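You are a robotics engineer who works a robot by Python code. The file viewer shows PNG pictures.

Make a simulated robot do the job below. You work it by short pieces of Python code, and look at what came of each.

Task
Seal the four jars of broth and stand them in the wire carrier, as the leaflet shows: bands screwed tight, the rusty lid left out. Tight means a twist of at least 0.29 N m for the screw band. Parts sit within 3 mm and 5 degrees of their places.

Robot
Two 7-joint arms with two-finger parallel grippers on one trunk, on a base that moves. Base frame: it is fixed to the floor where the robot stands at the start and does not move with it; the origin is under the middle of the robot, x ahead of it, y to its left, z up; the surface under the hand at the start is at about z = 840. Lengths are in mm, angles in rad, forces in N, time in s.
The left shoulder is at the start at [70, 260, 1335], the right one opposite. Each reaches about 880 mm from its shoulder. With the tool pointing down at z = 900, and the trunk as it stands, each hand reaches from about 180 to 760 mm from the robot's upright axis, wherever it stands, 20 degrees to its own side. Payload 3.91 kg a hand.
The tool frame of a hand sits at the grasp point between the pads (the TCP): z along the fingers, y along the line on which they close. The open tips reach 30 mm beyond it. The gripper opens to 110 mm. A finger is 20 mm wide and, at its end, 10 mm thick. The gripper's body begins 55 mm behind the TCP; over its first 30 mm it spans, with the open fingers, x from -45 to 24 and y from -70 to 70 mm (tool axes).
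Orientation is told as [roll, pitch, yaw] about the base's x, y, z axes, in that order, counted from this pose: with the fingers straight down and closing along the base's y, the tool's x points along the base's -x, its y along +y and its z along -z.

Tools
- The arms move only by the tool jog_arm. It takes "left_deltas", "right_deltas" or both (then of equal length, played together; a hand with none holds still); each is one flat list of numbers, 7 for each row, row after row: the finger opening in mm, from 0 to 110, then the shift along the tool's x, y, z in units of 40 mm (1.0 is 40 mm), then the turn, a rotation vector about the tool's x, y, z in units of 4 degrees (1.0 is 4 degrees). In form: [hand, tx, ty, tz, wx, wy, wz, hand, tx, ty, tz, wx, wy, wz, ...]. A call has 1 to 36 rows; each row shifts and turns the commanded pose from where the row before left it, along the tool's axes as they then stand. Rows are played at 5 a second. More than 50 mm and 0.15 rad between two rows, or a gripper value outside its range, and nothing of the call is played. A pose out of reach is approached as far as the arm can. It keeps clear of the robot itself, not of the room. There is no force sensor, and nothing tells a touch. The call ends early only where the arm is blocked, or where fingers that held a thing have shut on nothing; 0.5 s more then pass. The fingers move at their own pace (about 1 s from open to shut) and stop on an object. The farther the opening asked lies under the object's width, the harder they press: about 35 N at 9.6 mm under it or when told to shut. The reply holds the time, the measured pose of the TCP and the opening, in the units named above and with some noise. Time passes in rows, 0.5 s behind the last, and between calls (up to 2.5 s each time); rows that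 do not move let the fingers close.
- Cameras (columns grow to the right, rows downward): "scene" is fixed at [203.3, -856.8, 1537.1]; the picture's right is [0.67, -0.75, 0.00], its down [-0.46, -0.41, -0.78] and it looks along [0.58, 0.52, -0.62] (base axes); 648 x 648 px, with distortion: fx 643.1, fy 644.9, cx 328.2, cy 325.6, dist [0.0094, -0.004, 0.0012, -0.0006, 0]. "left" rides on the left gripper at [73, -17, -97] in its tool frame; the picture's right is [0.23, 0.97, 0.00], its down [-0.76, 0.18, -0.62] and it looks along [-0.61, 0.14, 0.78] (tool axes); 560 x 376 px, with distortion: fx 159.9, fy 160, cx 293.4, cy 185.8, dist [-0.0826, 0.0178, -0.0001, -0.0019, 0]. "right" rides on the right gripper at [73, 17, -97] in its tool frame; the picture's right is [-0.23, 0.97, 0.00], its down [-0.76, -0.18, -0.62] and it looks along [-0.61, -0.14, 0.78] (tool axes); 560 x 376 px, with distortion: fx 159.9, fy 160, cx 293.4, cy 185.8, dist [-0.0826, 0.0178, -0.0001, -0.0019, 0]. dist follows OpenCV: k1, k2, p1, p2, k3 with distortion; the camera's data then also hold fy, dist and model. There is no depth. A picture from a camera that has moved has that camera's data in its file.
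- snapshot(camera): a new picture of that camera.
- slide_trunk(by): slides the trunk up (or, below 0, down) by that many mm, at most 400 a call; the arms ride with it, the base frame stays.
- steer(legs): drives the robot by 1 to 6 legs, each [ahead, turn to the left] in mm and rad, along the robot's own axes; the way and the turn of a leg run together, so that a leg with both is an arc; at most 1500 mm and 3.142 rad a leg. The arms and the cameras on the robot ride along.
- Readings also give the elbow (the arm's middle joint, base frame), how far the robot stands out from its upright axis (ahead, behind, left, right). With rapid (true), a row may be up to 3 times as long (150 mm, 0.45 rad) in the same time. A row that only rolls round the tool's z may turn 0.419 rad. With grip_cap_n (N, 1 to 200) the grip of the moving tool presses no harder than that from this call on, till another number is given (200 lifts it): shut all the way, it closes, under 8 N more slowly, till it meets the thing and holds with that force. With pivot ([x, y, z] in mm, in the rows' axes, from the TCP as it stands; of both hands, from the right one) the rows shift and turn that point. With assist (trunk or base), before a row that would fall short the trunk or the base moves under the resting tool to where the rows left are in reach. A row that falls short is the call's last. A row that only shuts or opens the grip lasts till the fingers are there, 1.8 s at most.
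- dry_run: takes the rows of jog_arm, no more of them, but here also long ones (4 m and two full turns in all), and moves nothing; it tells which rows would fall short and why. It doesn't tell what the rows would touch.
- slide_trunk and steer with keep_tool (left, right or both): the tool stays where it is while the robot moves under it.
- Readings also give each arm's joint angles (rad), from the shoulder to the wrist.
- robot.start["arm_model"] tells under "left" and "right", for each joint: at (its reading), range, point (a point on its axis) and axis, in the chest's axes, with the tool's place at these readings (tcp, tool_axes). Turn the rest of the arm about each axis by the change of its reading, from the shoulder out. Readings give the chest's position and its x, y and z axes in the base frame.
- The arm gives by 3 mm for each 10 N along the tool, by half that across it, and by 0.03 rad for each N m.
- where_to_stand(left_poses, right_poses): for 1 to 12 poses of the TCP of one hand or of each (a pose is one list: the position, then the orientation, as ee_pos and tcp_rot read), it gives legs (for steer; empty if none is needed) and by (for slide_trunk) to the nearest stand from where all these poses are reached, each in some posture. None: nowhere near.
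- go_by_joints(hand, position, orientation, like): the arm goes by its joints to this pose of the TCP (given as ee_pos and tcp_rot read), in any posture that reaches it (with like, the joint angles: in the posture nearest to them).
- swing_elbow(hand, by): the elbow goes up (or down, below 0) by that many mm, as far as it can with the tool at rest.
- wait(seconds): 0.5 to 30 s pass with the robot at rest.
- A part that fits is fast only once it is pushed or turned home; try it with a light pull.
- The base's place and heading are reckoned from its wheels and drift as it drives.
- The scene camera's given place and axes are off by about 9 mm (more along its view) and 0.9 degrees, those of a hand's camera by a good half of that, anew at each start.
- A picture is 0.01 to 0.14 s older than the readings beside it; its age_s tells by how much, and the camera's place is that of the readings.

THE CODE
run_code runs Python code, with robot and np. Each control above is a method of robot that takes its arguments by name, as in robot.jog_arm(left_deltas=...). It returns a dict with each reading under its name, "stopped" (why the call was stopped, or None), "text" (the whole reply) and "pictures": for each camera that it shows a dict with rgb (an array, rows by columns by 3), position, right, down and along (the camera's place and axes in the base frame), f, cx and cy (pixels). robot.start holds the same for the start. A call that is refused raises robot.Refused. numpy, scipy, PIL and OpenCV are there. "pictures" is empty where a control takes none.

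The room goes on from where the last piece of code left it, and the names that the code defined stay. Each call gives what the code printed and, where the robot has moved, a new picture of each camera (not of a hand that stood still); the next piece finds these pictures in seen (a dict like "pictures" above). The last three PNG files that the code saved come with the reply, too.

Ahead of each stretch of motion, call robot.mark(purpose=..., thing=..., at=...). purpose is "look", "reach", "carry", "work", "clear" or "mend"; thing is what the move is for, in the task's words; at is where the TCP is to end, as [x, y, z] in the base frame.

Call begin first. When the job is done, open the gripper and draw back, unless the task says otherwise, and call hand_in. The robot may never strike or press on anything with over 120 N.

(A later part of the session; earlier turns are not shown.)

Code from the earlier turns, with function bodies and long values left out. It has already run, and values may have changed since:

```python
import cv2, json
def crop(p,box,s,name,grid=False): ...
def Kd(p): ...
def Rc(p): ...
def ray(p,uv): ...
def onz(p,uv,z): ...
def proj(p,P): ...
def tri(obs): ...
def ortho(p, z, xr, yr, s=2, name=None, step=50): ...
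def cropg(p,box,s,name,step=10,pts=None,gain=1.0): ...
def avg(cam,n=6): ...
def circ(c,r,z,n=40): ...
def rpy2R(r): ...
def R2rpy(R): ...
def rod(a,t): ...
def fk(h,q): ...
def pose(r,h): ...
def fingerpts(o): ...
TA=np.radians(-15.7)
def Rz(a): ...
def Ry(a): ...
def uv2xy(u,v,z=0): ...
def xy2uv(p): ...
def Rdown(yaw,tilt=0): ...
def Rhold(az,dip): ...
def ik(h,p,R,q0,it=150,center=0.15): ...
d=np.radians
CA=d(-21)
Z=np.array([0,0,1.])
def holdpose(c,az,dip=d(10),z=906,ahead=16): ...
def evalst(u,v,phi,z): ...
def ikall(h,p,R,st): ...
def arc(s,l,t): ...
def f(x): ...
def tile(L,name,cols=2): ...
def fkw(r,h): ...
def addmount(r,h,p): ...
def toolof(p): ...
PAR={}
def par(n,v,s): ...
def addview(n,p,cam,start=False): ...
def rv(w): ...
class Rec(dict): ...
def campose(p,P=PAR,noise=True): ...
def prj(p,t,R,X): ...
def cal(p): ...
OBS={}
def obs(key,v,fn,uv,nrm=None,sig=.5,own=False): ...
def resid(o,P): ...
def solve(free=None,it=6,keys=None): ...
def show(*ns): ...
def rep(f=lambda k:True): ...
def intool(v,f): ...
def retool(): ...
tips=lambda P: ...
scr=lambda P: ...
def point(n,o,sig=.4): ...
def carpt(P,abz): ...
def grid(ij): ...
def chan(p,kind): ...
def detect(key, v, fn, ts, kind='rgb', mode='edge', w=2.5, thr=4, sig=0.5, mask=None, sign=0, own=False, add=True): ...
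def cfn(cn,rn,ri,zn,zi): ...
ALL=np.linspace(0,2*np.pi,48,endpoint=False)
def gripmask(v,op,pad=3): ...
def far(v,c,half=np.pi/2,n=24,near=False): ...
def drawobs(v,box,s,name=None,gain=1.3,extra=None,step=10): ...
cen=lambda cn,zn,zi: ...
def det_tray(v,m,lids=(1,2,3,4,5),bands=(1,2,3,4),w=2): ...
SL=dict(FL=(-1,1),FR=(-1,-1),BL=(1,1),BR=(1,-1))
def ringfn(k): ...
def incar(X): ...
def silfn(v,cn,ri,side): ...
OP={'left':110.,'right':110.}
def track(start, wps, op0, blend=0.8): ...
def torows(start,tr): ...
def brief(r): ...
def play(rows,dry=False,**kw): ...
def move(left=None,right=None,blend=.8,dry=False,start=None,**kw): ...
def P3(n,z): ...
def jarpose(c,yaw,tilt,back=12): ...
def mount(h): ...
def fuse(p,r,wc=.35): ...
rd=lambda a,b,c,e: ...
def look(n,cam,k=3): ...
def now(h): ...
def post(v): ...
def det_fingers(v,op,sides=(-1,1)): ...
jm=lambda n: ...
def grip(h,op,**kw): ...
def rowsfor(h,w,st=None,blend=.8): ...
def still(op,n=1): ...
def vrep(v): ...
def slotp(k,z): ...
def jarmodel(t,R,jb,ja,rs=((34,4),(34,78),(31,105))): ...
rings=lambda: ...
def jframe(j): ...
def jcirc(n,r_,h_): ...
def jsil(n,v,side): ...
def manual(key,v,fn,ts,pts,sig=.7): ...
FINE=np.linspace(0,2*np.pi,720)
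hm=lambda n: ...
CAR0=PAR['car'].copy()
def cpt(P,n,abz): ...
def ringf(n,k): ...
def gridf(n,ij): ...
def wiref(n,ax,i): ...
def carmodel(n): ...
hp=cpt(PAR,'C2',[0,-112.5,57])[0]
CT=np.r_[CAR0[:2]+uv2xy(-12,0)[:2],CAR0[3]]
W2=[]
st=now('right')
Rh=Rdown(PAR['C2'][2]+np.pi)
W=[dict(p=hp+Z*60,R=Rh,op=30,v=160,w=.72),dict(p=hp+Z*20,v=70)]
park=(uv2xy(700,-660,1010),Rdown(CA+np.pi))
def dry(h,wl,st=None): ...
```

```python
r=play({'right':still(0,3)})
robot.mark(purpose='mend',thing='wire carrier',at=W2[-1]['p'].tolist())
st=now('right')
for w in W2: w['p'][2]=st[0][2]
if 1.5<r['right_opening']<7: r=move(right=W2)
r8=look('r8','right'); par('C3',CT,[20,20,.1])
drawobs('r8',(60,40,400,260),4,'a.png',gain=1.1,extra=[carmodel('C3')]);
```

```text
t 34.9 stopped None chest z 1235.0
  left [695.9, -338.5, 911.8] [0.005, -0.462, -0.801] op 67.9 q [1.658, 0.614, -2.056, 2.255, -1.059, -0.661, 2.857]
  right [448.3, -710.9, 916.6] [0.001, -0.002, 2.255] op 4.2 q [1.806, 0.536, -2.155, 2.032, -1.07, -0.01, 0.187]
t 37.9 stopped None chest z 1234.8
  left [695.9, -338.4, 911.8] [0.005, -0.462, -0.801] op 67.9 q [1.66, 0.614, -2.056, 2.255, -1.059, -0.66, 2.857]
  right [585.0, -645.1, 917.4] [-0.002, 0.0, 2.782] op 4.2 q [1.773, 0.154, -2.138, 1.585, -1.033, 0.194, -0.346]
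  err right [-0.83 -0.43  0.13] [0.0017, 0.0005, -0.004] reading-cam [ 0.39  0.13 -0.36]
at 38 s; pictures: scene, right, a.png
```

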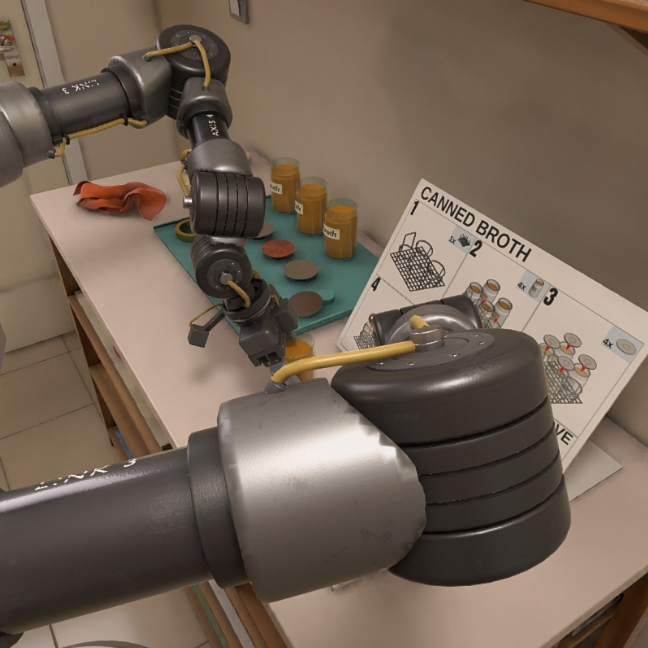

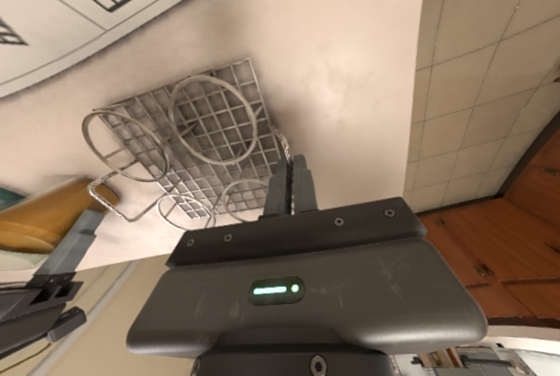

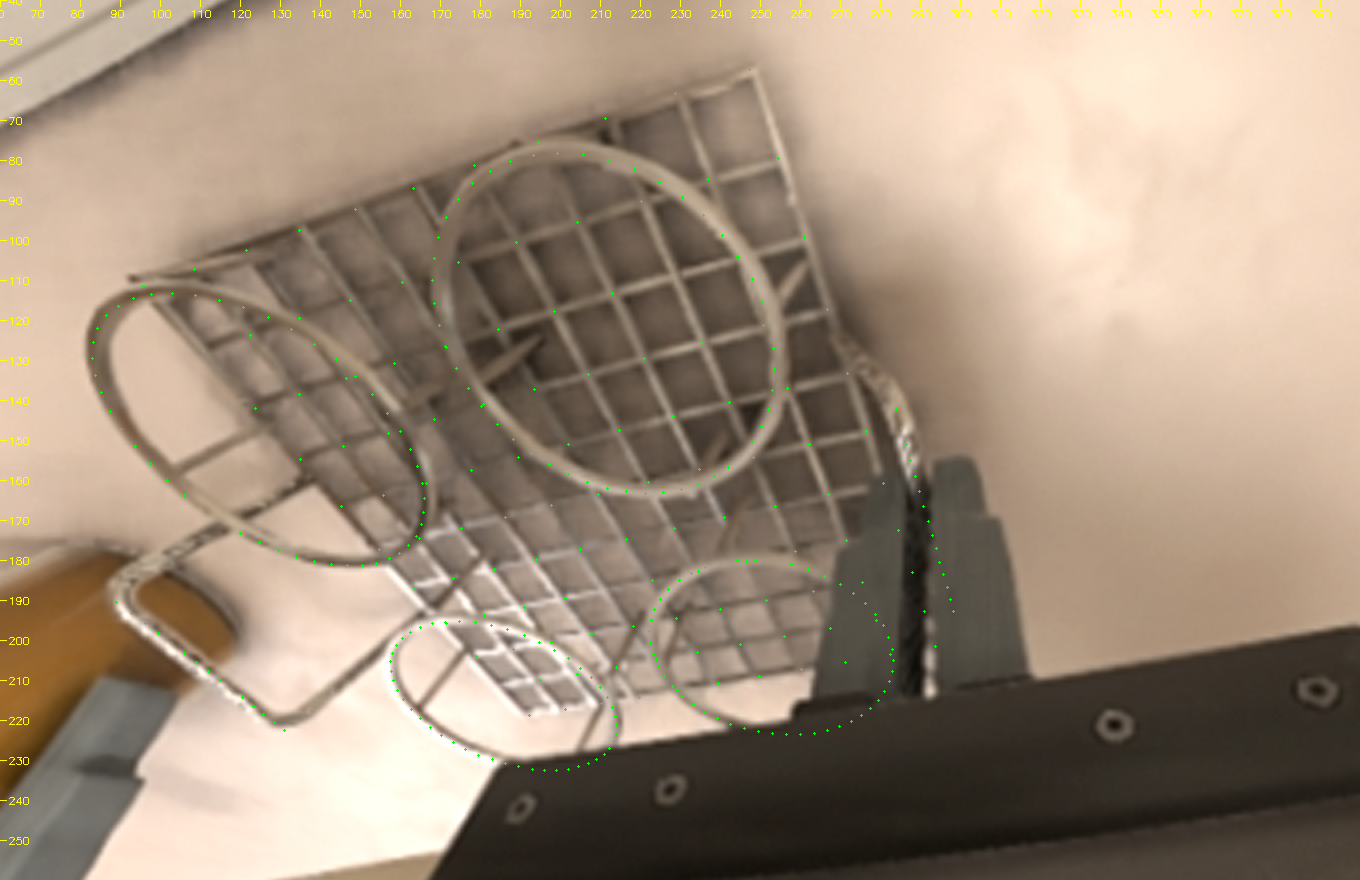

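```python
park=(uv2xy(650,-705,1000),Rdown(CA+d(165)))
robot.mark(purpose='clear',thing='wire carrier',at=park[0].tolist())
st=now('right'); OP['right']=28
r=play({'right':np.vstack([still(28,2),rowsfor('right',[dict(p=st[0]+Z*45,v=110),dict(p=park[0],R=park[1],op=86)],st)])})
robot.mark(purpose='carry',thing='first jar of broth',at=[655,-597,915])
l8=look('l8','left'); s8=look('s8','scene'); r9=look('r9','right')
t,R=now('left')
r=move(left=[dict(p=t+Z*20,v=50)],blend=.6)
l9=look('l9','left')
tile([cropg(l8,(215,70,365,230),5,None,gain=1.3),cropg(l9,(215,70,365,230),5,None,gain=1.3)],'a.png')
```

```text
t 41.6 stopped None chest z 1234.4
  left [695.8, -338.6, 911.8] [0.005, -0.462, -0.801] op 67.9 q [1.66, 0.614, -2.054, 2.257, -1.059, -0.66, 2.859]
  right [436.8, -855.2, 999.4] [0.005, 0.002, 2.515] op 86.4 q [2.009, 0.747, -2.211, 1.768, -1.185, 0.243, -0.538]
t 43.0 stopped None chest z 1234.4
  left [696.3, -339.7, 931.6] [0.004, -0.46, -0.804] op 67.9 q [1.712, 0.613, -2.04, 2.288, -1.1, -0.614, 2.909]
  right [436.9, -855.1, 999.2] [0.005, 0.002, 2.515] op 86.4 q [2.009, 0.747, -2.211, 1.77, -1.185, 0.243, -0.538]
  err left [ 0.07 -0.57 -0.02] [0.0007, 0.0002, -0.0019] reading-cam [-0.1   0.27  0.06]
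at 43 s; pictures: scene, right, left, a.png
```

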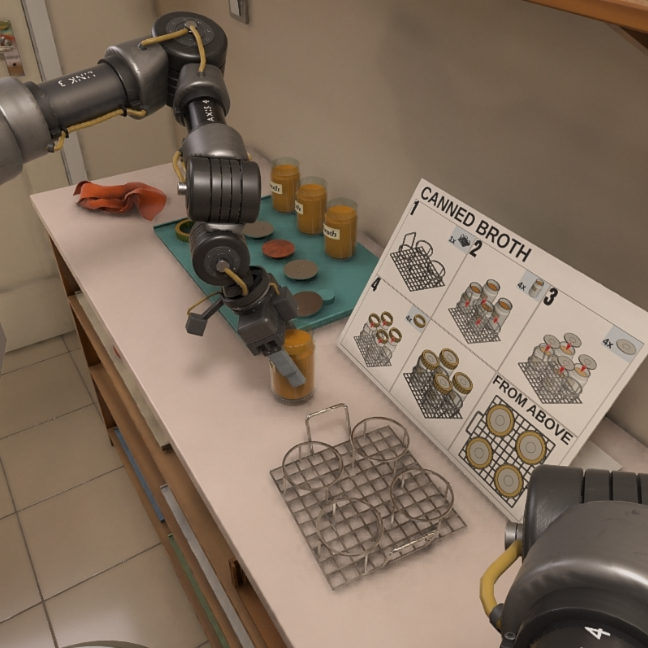

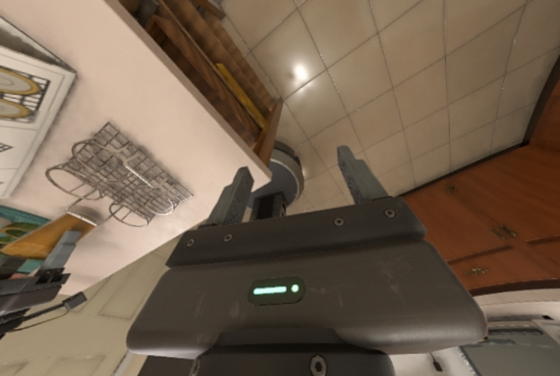

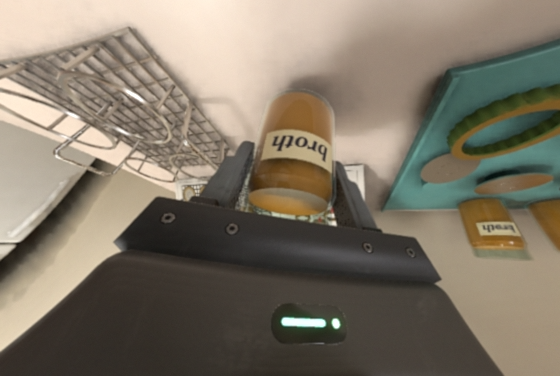

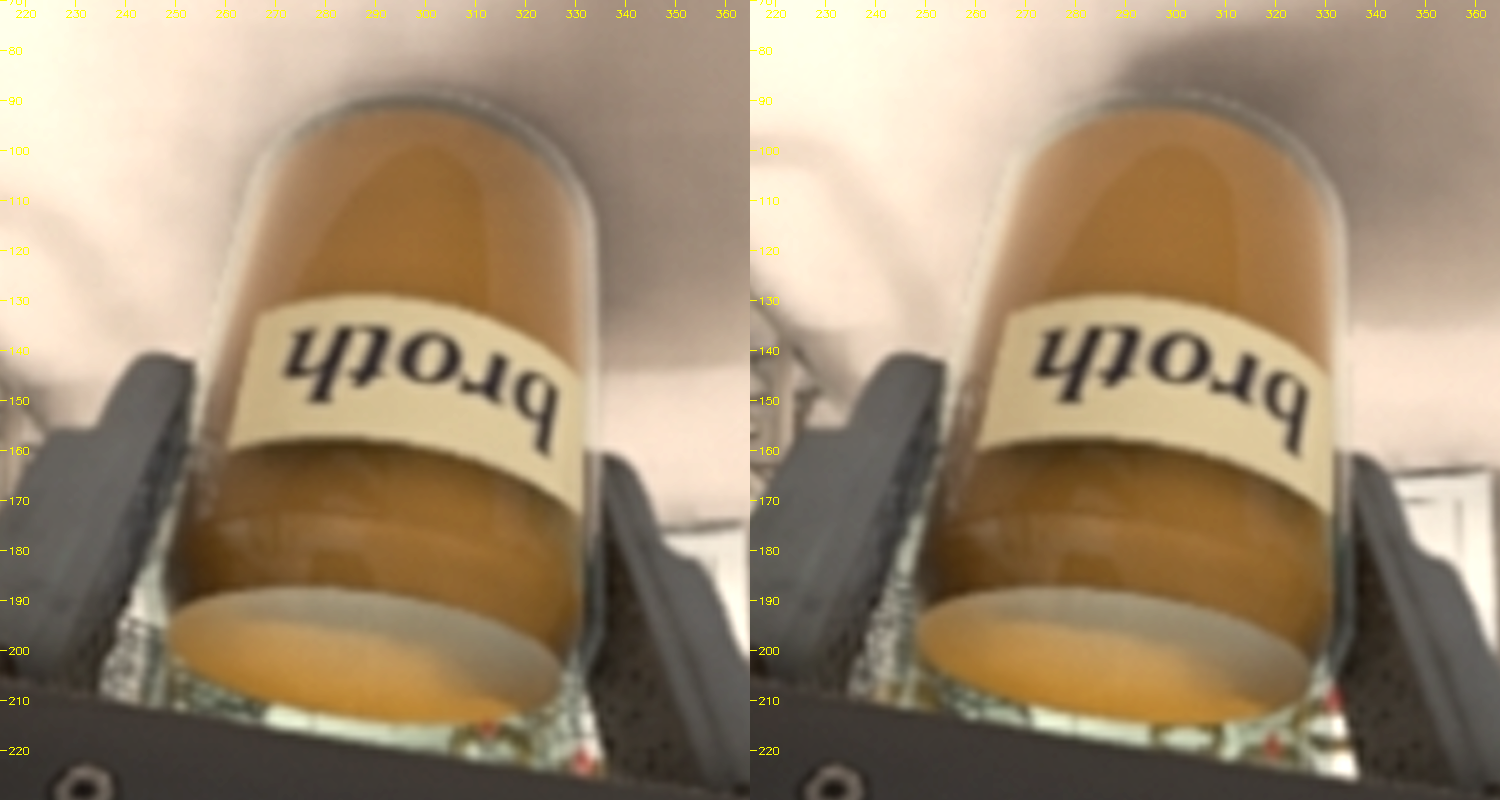

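```python
s9=look('s9','scene')
def det_car(n,v,rings=SL,w=1.5,sign=-1,mask=None,wires=True,sig=.6):
    for k in rings: detect('ring'+k,v,ringf(n,k),ALL,'gray','ridge',sign=sign,w=w,thr=5,mask=mask,sig=sig)
    if wires:
        for ax in(0,1):
            for i in(-5,-3,0,3,5): detect(f'w{ax}{i}',v,wiref(n,ax,i),np.arange(-4.5,5),'gray','ridge',sign=sign,w=w,thr=5,mask=mask,sig=sig)
for it in range(3):
    det_car('C3','s9',w=3 if it==0 else 1.5); solve(['C3'],3)
print(PAR['C3'].round(4).tolist(),CT)
t,R=post('l9'); t8,R8=post('l8'); jb=R8.T@(np.r_[PAR['H6'][:2],838]-t8); jb[1]=0; ja=R8.T@Z; a=R@ja
par('H9',np.r_[t+R@jb,a[:2]],[8,8,1.5,.003,.003])
for it in range(3):
    w=3 if it==0 else 1.5
    for s in(1,-1):
        detect(f'Hs{s}','l9',jsil('H9','l9',s),np.linspace(8,45,10),'gray',w=w,thr=2,sign=0)
        detect(f'Hs{s}','s9',jsil('H9','s9',s),np.linspace(8,45,10),'gray',w=w,thr=2,sign=0)
    detect('Hr','s9',jcirc('H9',31,105),far('s9',PAR['H9'])[:10],'rg',sign=1,thr=1,w=w)
    solve(['H9','jr'],3)
print(jb,R.T@(PAR['H9'][:3]-t),PAR['jr'])
tile([drawobs('l9',(215,70,365,230),5,None,extra=[hm('H9')]),drawobs('s9',(250,315,340,415),8,None,extra=[hm('H9'),fingerpts(68)@R.T+t])],'a.png')
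drawobs('s9',(260,392,480,595),5,'b.png',extra=[carmodel('C3')]);
drawobs('l9',(0,20,250,190),5,'c.png',gain=1.1,extra=[carmodel('C3')]);
```

```text
[627.9941, -541.8373, -0.3635] [ 624.77 -538.98   -0.36]
[27.99  0.   68.31] [27.79  1.61 63.73] [31.83]
at 43 s; pictures: a.png, b.png, c.png
```

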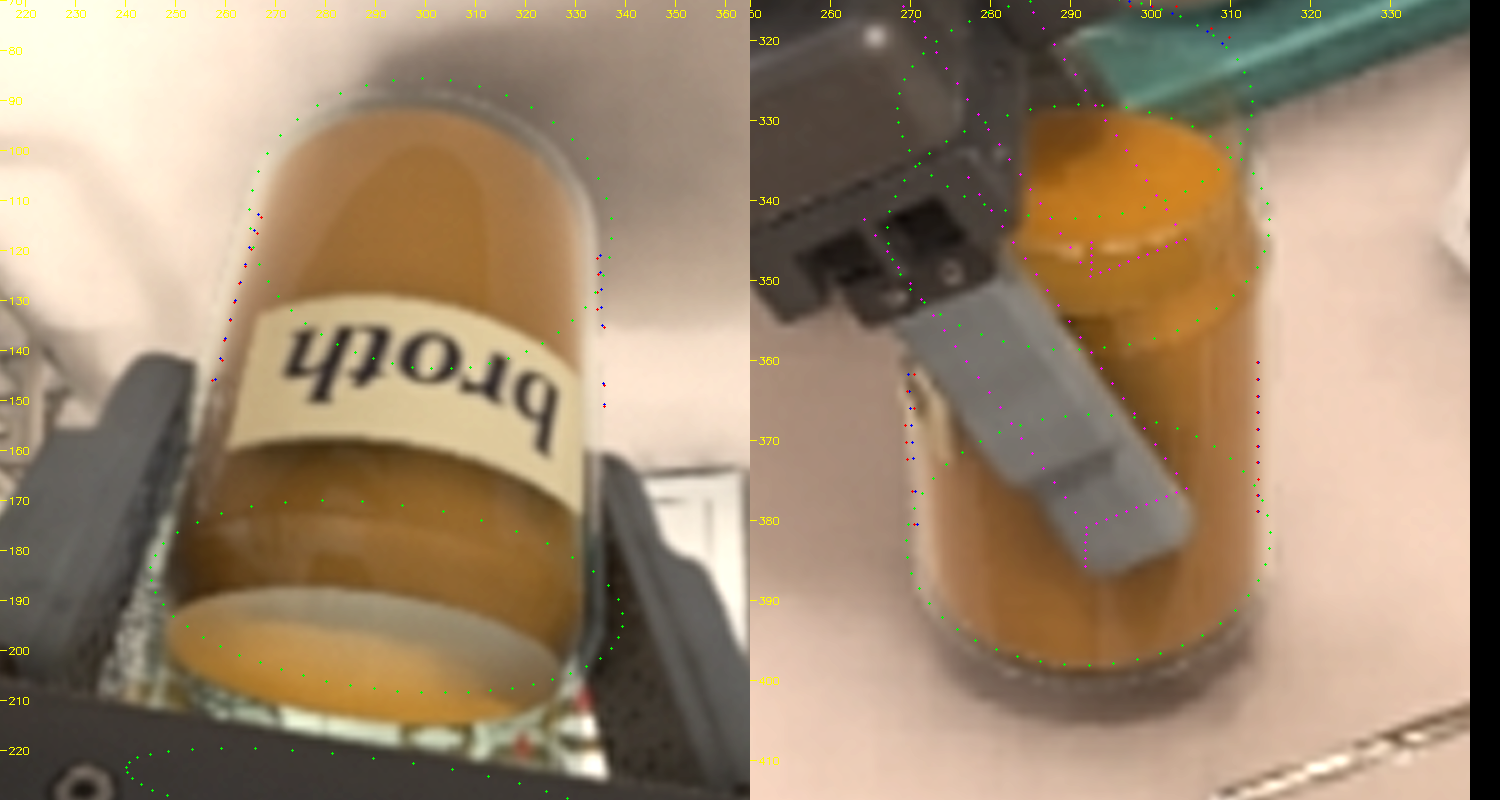

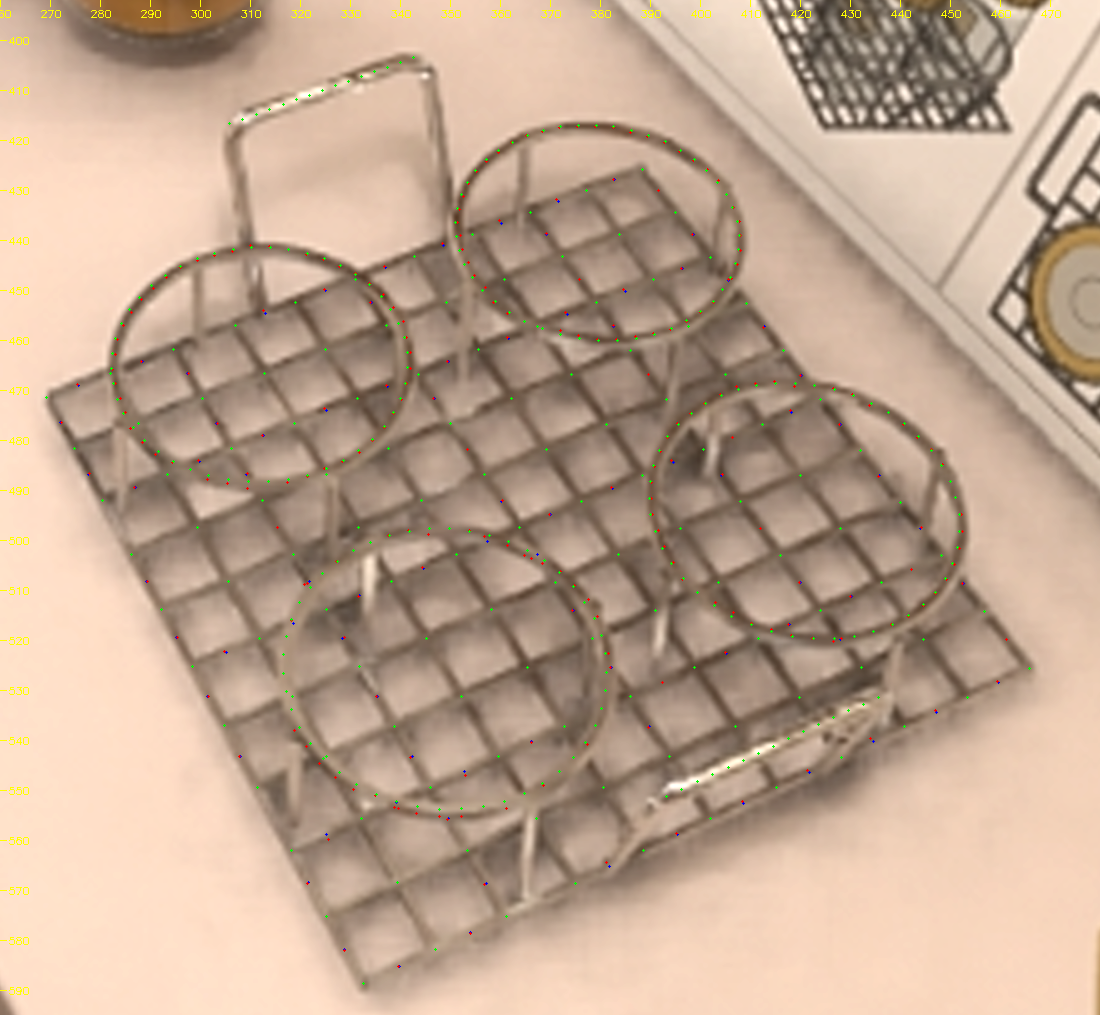

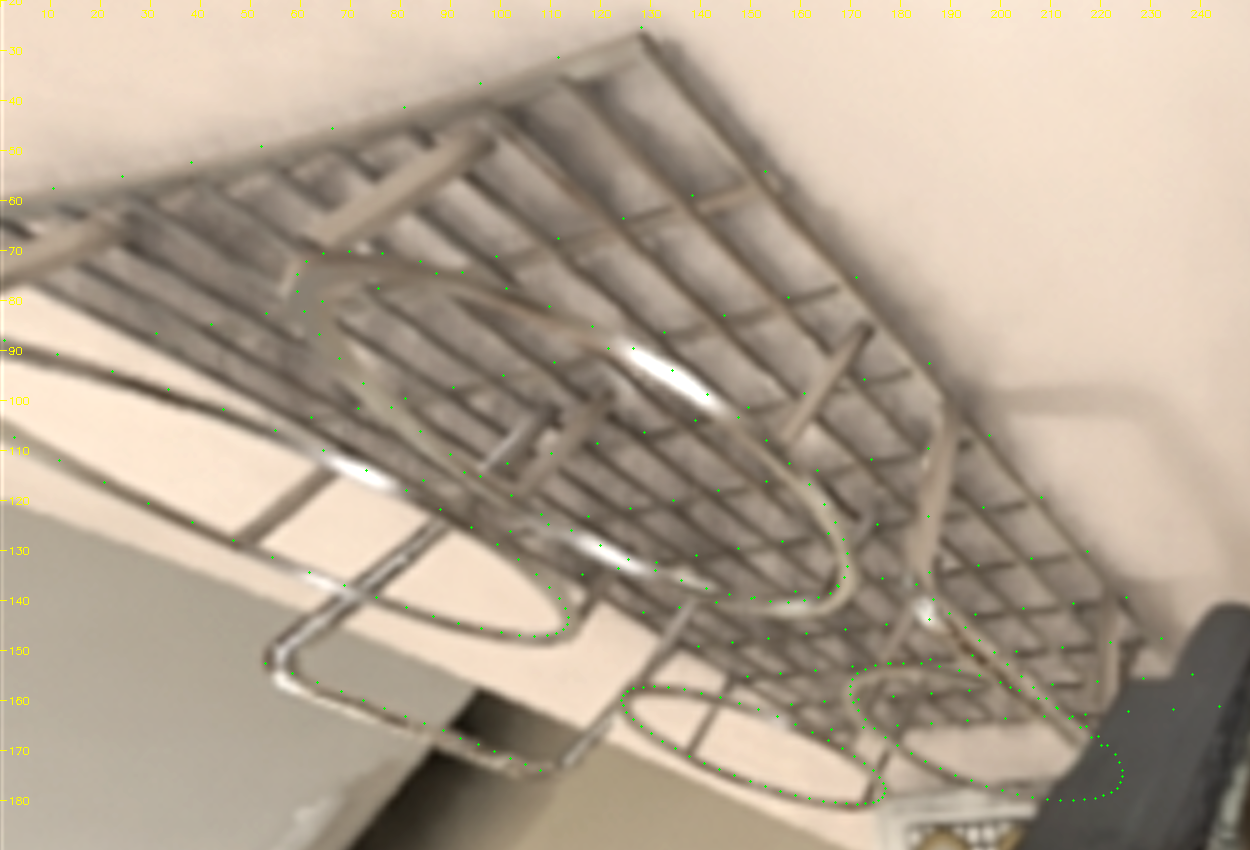

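```python
for k in [k for k in OBS if k[0][0]=='H']: OBS.pop(k)
CN='C3'
def slotp(k,z): return np.r_[cpt(PAR,CN,[SL[k][0]*50,SL[k][1]*50,0])[0,:2],z]
def upright(yaw,ja):
    R=Rdown(yaw,np.arctan2(-ja[0],-ja[2])); return R
jb=np.array([27.3,0,68.3]); Rp=upright(CA-d(45),ja)
t,R=now('left')
W=[dict(p=t+Z*65+uv2xy(8,-25),v=130),dict(p=slotp('BR',922)+Rz(CA)@[0,22,0]-Rp@jb,R=Rp,v=180),dict(p=slotp('BR',890)-Rp@jb,v=80)]
r=move(left=W)
l10=look('l10','left'); s10=look('s10','scene'); r10=look('r10','right')
def jarmask(v,t,R,jb,ja,base=None):
    p=cal(v); m=np.zeros(p['rgb'].shape[:2],np.uint8)
    cv2.fillConvexPoly(m,cv2.convexHull(np.round(proj(p,jarmodel(t,R,jb,ja,((36,-2),(36,105))))).astype(np.int32)),1)
    return lambda uv:(m[np.clip(uv[:,1].round().astype(int),0,m.shape[0]-1),np.clip(uv[:,0].round().astype(int),0,m.shape[1]-1)]==0)&(base(uv) if base else True)
ja0=ja*[1,0,1]
ex=[carmodel(CN),jarmodel(*post('l10'),jb,ja0,((33.5,4),(33.5,78),(31,105)))]
drawobs('l10',(150,0,450,200),4.5,'a.png',gain=1.1,extra=ex);
drawobs('s10',(370,390,490,540),7,'b.png',extra=ex);
```

```text
t 46.4 stopped None chest z 1233.7
  left [656.2, -600.9, 963.8] [0.002, -0.46, -1.147] op 67.9 q [1.717, 0.061, -1.908, 1.607, -0.974, -0.244, 2.513]
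  right [436.7, -855.5, 999.0] [0.003, 0.002, 2.515] op 86.4 q [2.009, 0.747, -2.211, 1.77, -1.185, 0.243, -0.538]
  err left [ 1.31 -0.51  0.4 ] [0.0039, -0.0029, 0.0052] reading-cam [ 0.18  0.54 -0.19]
at 46 s; pictures: scene, left, a.png, b.png
```

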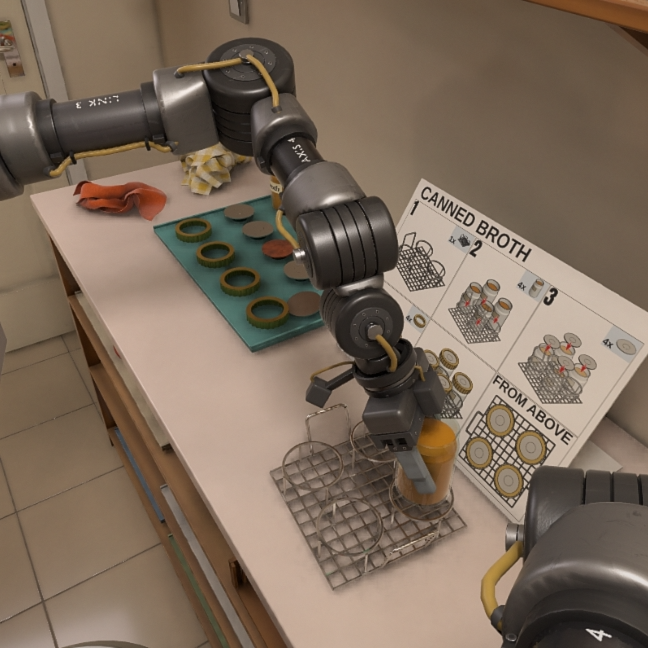

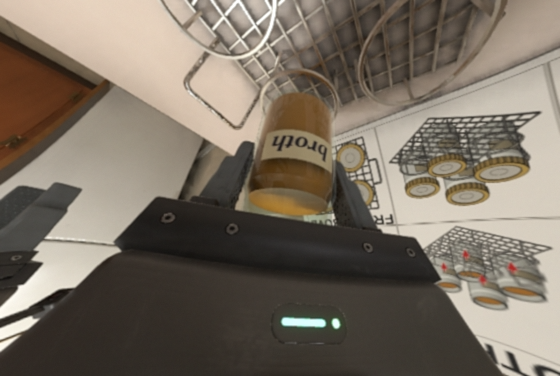

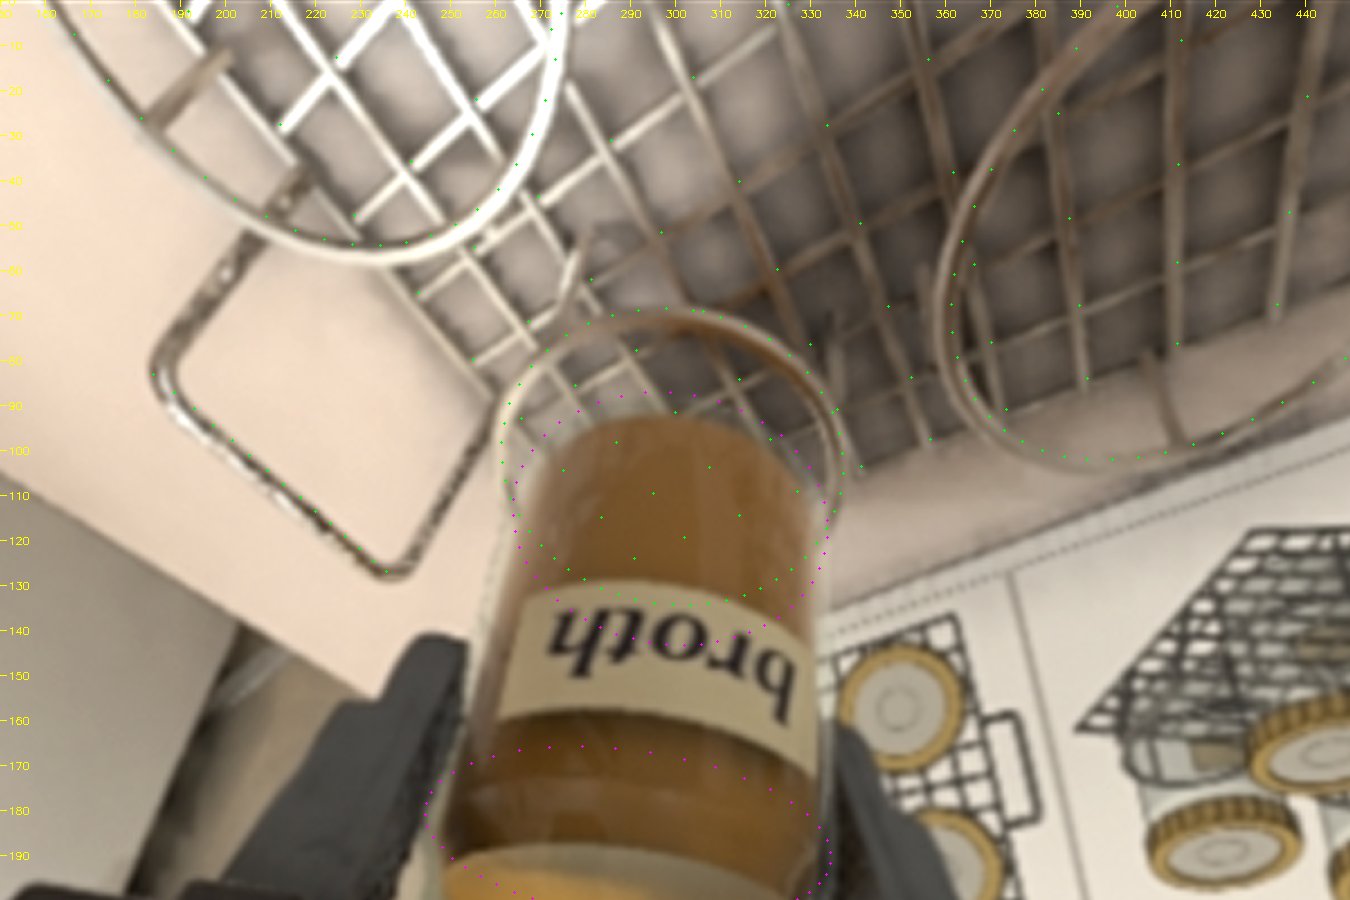

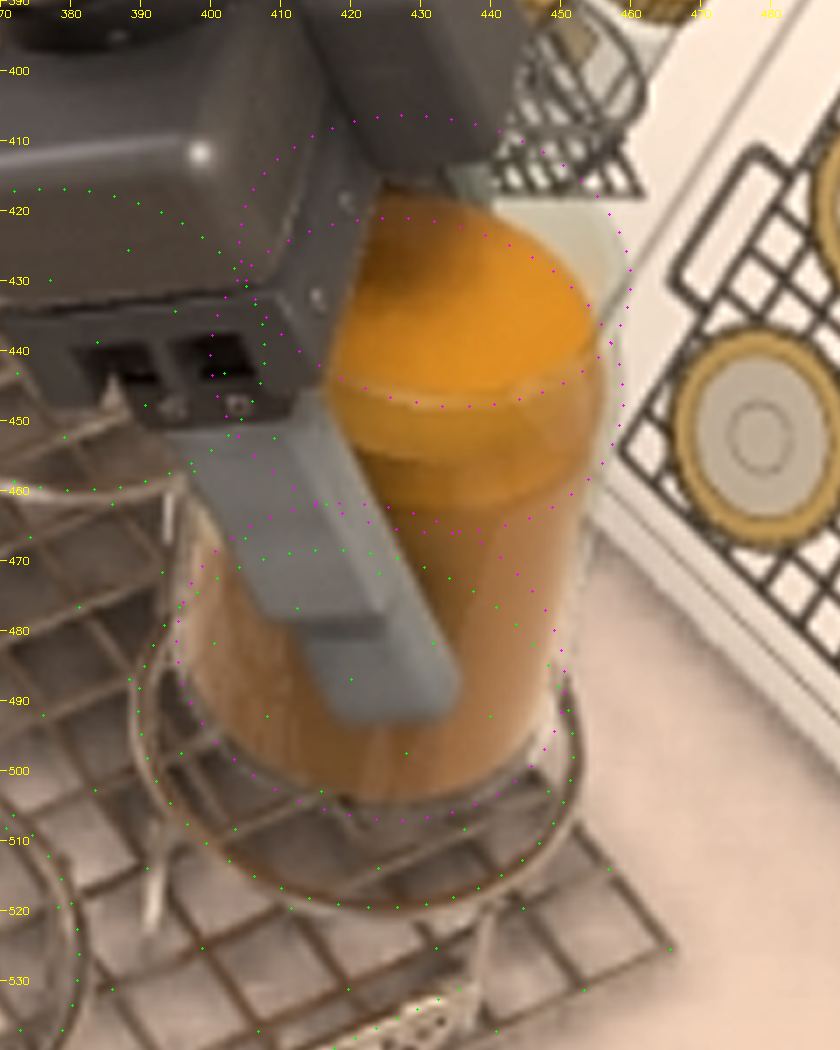

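```python
for it in range(2):
    manual('ringBR','l10',ringf(CN,'BR'),FINE,[(262,97),(270,80),(285,71.8),(300,70.8),(320,77.5),(333,92),(336,105)])
    manual('ringFR','l10',ringf(CN,'FR'),FINE,[(183,29.5),(205,49),(232,56.5),(255,49.5),(268,30),(273.5,8)])
    manual('ringBL','l10',ringf(CN,'BL'),FINE,[(395,7),(372,35),(361,62),(363,85),(378,100),(400,104),(430,93.5)])
    obs('fa_bl','l10',lambda P:P['fa_bl'],(349.7,157.2),sig=.4)
    solve(it=3)
vrep('l10'); show('left','scene','car','C3')
t,R=post('l10'); print('jar bottom',t+R@jb,'slot',slotp('BR',840),R@ja0)
ex=[carmodel(CN),jarmodel(*post('l10'),jb,ja0,((33.5,4),(33.5,78),(31,105))),fingerpts(68)@R.T+t]
tile([drawobs('l10',(215,55,365,230),5,None,gain=1.3,extra=ex),drawobs('s10',(370,390,490,540),6,None,extra=ex)],'a.png')
```

```text
l10 [-0.6426, 1.0315, -0.2605, 0.0003, 0.0004, 0.0008] post-read [-0.99  0.64 -0.4 ] post-raw [ 0.13  1.92 -0.14]
{'ringBR@l10': 0.39, 'ringFR@l10': 0.49, 'ringBL@l10': 0.37, 'fa_bl@l10': 0.24}
left [1.1835, 0.626, 5.8552, -0.0068, 0.0039, -0.0093] +- [0.181, 0.243, 0.224, 0.002, 0.001, 0.001]
scene [1.2589, 0.6603, 13.3704, 0.0026, -0.0027, -0.0123] +- [1.153, 1.168, 1.145, 0.001, 0.001, 0.001]
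car [636.0927, -542.2915, 839.7878, -0.3571, 18.5932] +- [0.48, 0.496, 0.679, 0.001, 0.033]
C3 [627.65, -541.99, -0.36] +- [0.5, 0.5, 0.0]
jar bottom [ 657.89 -605.44  890.08] slot [ 656.56 -606.52  840.  ] [-0. -0.  1.]
at 46 s; pictures: a.png
```

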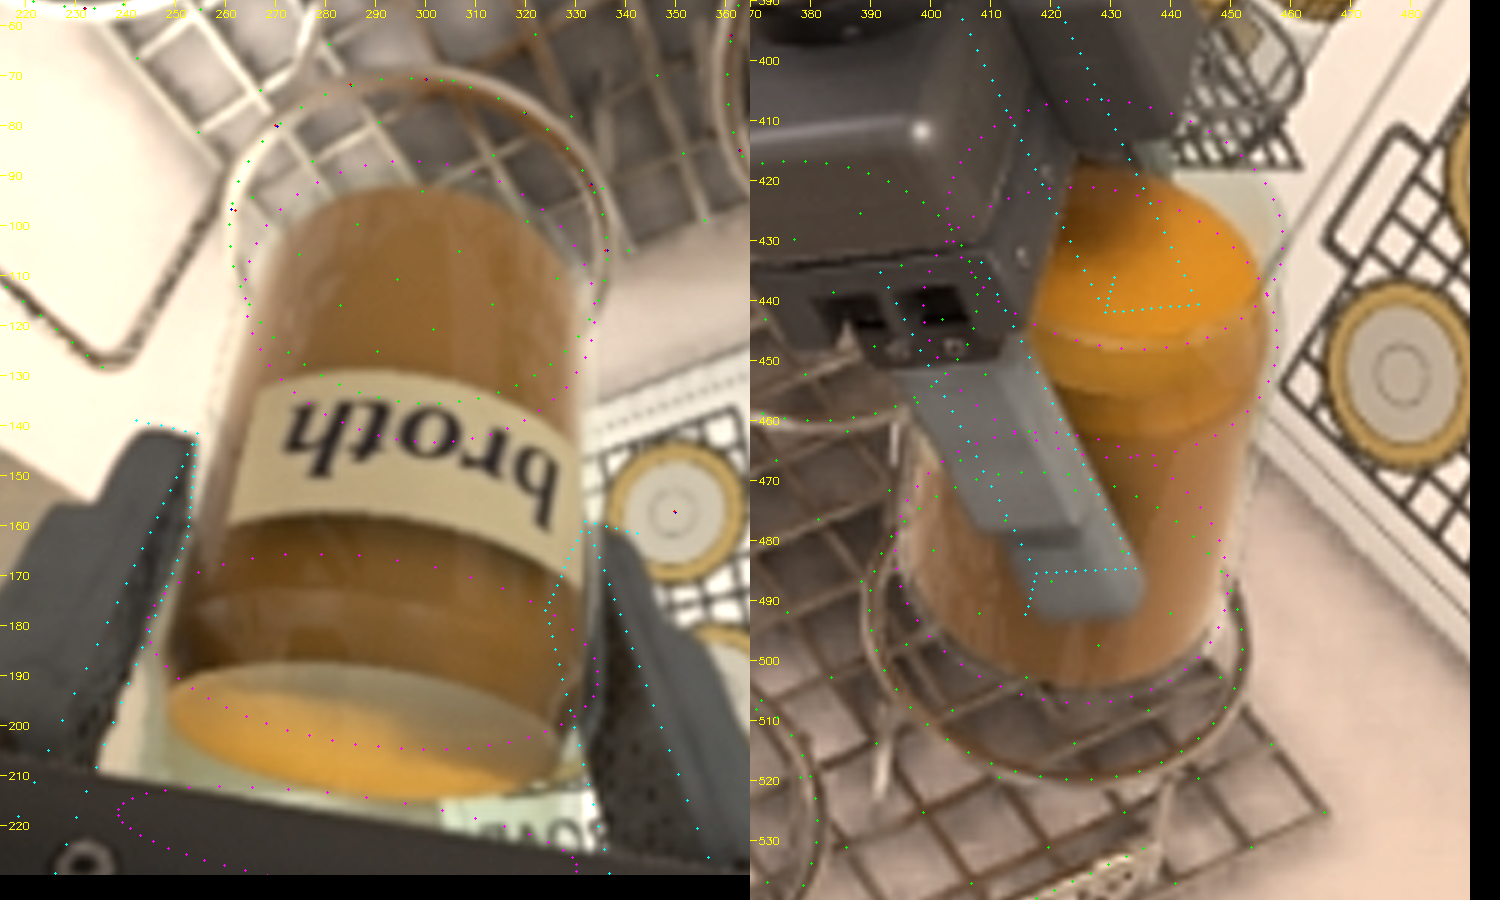

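```python
jb=jb+np.array([-.6,0,.3])
W=[dict(p=slotp('BR',884)-Rp@jb,R=Rp,v=20),dict(p=slotp('BR',845)-Rp@jb,v=60),dict(p=slotp('BR',840)-Rp@jb,v=15)]
r=move(left=W,start={'left':(t,R)},blend=.6)
l11=look('l11','left'); s11=look('s11','scene')
t,R=post('l11')
ex=[carmodel(CN),jarmodel(t,R,jb,ja0,((33.5,2),(33.5,78),(31,105)))]
tile([drawobs('l11',(185,35,385,230),4.5,None,gain=1.3,extra=ex),drawobs('s11',(350,410,480,570),6,None,extra=ex)],'a.png')
```

```text
t 48.5 stopped None chest z 1235.8
  left [651.7, -602.2, 916.6] [0.001, -0.473, -1.154] op 67.9 q [1.627, 0.054, -1.958, 1.569, -0.894, -0.316, 2.452]
  right [435.7, -855.2, 999.9] [0.003, 0.002, 2.515] op 86.4 q [2.007, 0.747, -2.211, 1.77, -1.183, 0.241, -0.538]
  err left [-1.9  -1.9   3.18] [-0.0089, -0.0043, -0.0023] reading-cam [ 0.11 -0.18 -0.18]
at 49 s; pictures: scene, left, a.png
```

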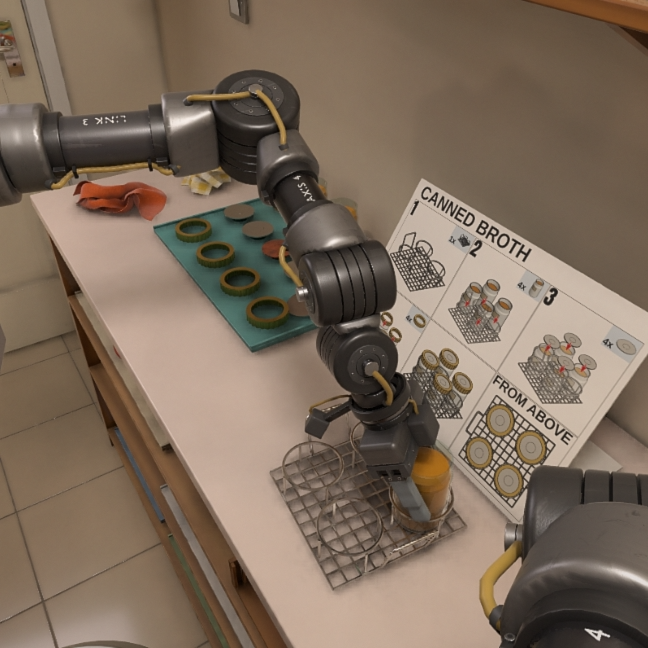

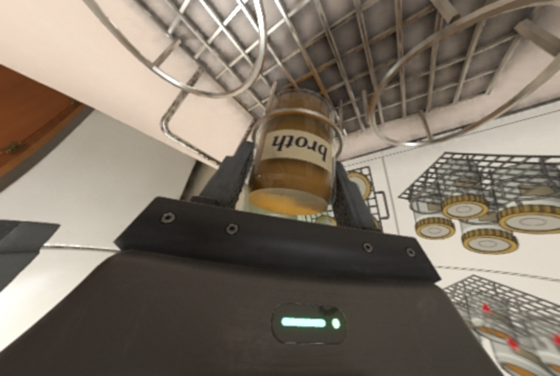

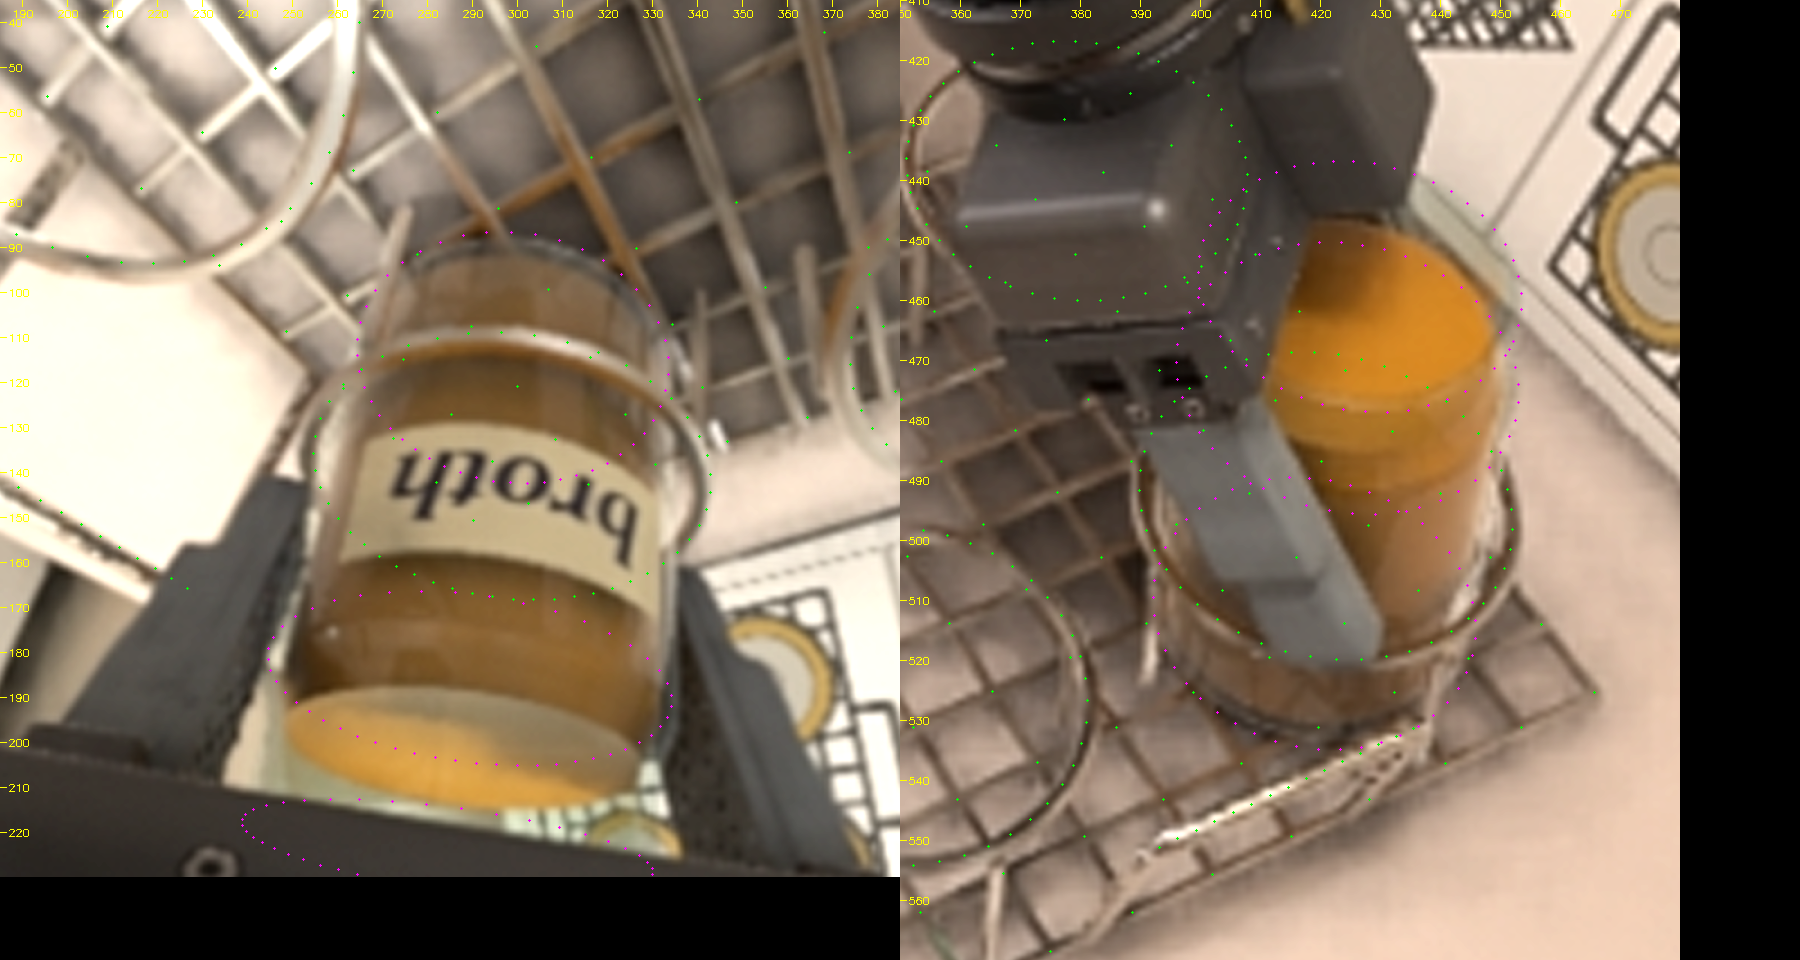

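```python
def release_to(h,op,wps,st=None,n=2,blend=.8):
    st=st or now(h); OP[h]=op
    return play({h:np.vstack([still(op,n),rowsfor(h,wps,st,blend)])})
t,R=now('left')
robot.mark(purpose='clear',thing='first jar of broth',at=(t+Z*75).tolist())
r=play({'left':still(86,2)})
l12=look('l12','left')
t,R=now('left')
JY={2:(TA+d(8),d(30)),3:(TA+d(17),d(30)),4:(TA+d(25),d(35))}
g,Rg=jarpose(P3('J2',914),*JY[2]); pre=g-Rg[:,2]*65
robot.mark(purpose='reach',thing='second jar of broth',at=g.tolist())
r=move(left=[dict(p=t-R[:,2]*75,v=140),dict(p=uv2xy(835,-40,1000),R=Rdown(TA-d(12),d(30))),dict(p=pre-Rg[:,2]*18,R=Rg),dict(p=pre,v=90)])
l13=look('l13','left'); s13=look('s13','scene')
def tray_fix(v,op,lids=(2,3,4,5),jars=(),bands=(),full=True):
    m=gripmask(v,op)
    for it in range(3):
        det_tray(v,m,lids=lids,bands=bands,w=5 if it==0 else 2)
        for i in jars:
            n=f'J{i}'; detect(n+'t',v,cfn(n,'jar',1,'jar',3),far(v,PAR[n],1.6),'rg',sign=1,thr=1.5,w=3,mask=m)
        solve(['v_'+v] if it<2 or not full else None,it=3)
    vrep(v)
tray_fix('l13',86,jars=(2,3,4)); show('left','J2','J3','J4','jar')
drawobs('l13',(150,0,560,230),3.4,'a.png',gain=1.5,extra=[np.vstack(jm('J2')+jm('J3'))]);
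drawobs('s13',(370,410,480,560),7,'b.png',extra=[carmodel(CN),np.vstack([circ(slotp('BR',0),*q) for q in((31,947),(33.5,843))])]);
```

```text
t 49.9 stopped None chest z 1235.6
  left [654.4, -601.3, 913.4] [-0.004, -0.464, -1.153] op 85.7 q [1.623, 0.052, -1.958, 1.559, -0.894, -0.307, 2.447]
  right [436.0, -855.1, 1000.0] [0.003, 0.002, 2.515] op 86.4 q [2.007, 0.747, -2.211, 1.77, -1.185, 0.243, -0.538]
t 54.8 stopped None chest z 1234.9
  left [1005.8, -123.0, 979.6] [-0.002, -0.524, -0.133] op 85.7 q [1.827, 1.038, -2.091, 1.464, -0.934, -0.232, 2.398]
  right [436.2, -855.0, 999.9] [0.005, 0.002, 2.515] op 86.4 q [2.007, 0.747, -2.211, 1.77, -1.185, 0.241, -0.538]
  err left [-0.87  2.67 -0.88] [-0.0014, -0.0015, -0.0001] reading-cam [0.32 0.26 0.05]
l13 [-1.6909, -1.3758, -1.3392, -0.0003, -0.0012, 0.0017] post-read [-1.42 -1.5  -1.01] post-raw [-2.04 -0.65 -1.6 ]
{'L2@l13': 0.13, 'L3@l13': 0.34, 'L3n@l13': 0.1, 'L4@l13': 0.14, 'L4n@l13': 0.2, 'L5@l13': 0.45, 'L5n@l13': 0.11, 'J2t@l13': 0.24, 'J3t@l13': 1.14, 'J4t@l13': 0.36}
left [1.1743, 0.5573, 5.8102, -0.0074, 0.004, -0.0092] +- [0.173, 0.231, 0.223, 0.002, 0.001, 0.001]
J2 [1045.78, -130.62] +- [0.8, 0.6]
J3 [1075.46, -24.07] +- [0.8, 0.8]
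J4 [1104.5, 82.62] +- [1.0, 1.0]
jar [33.0, 31.0, 846.39, 951.69] +- [3.0, 0.2, 0.5, 0.5]
at 55 s; pictures: scene, left, a.png, b.png
```

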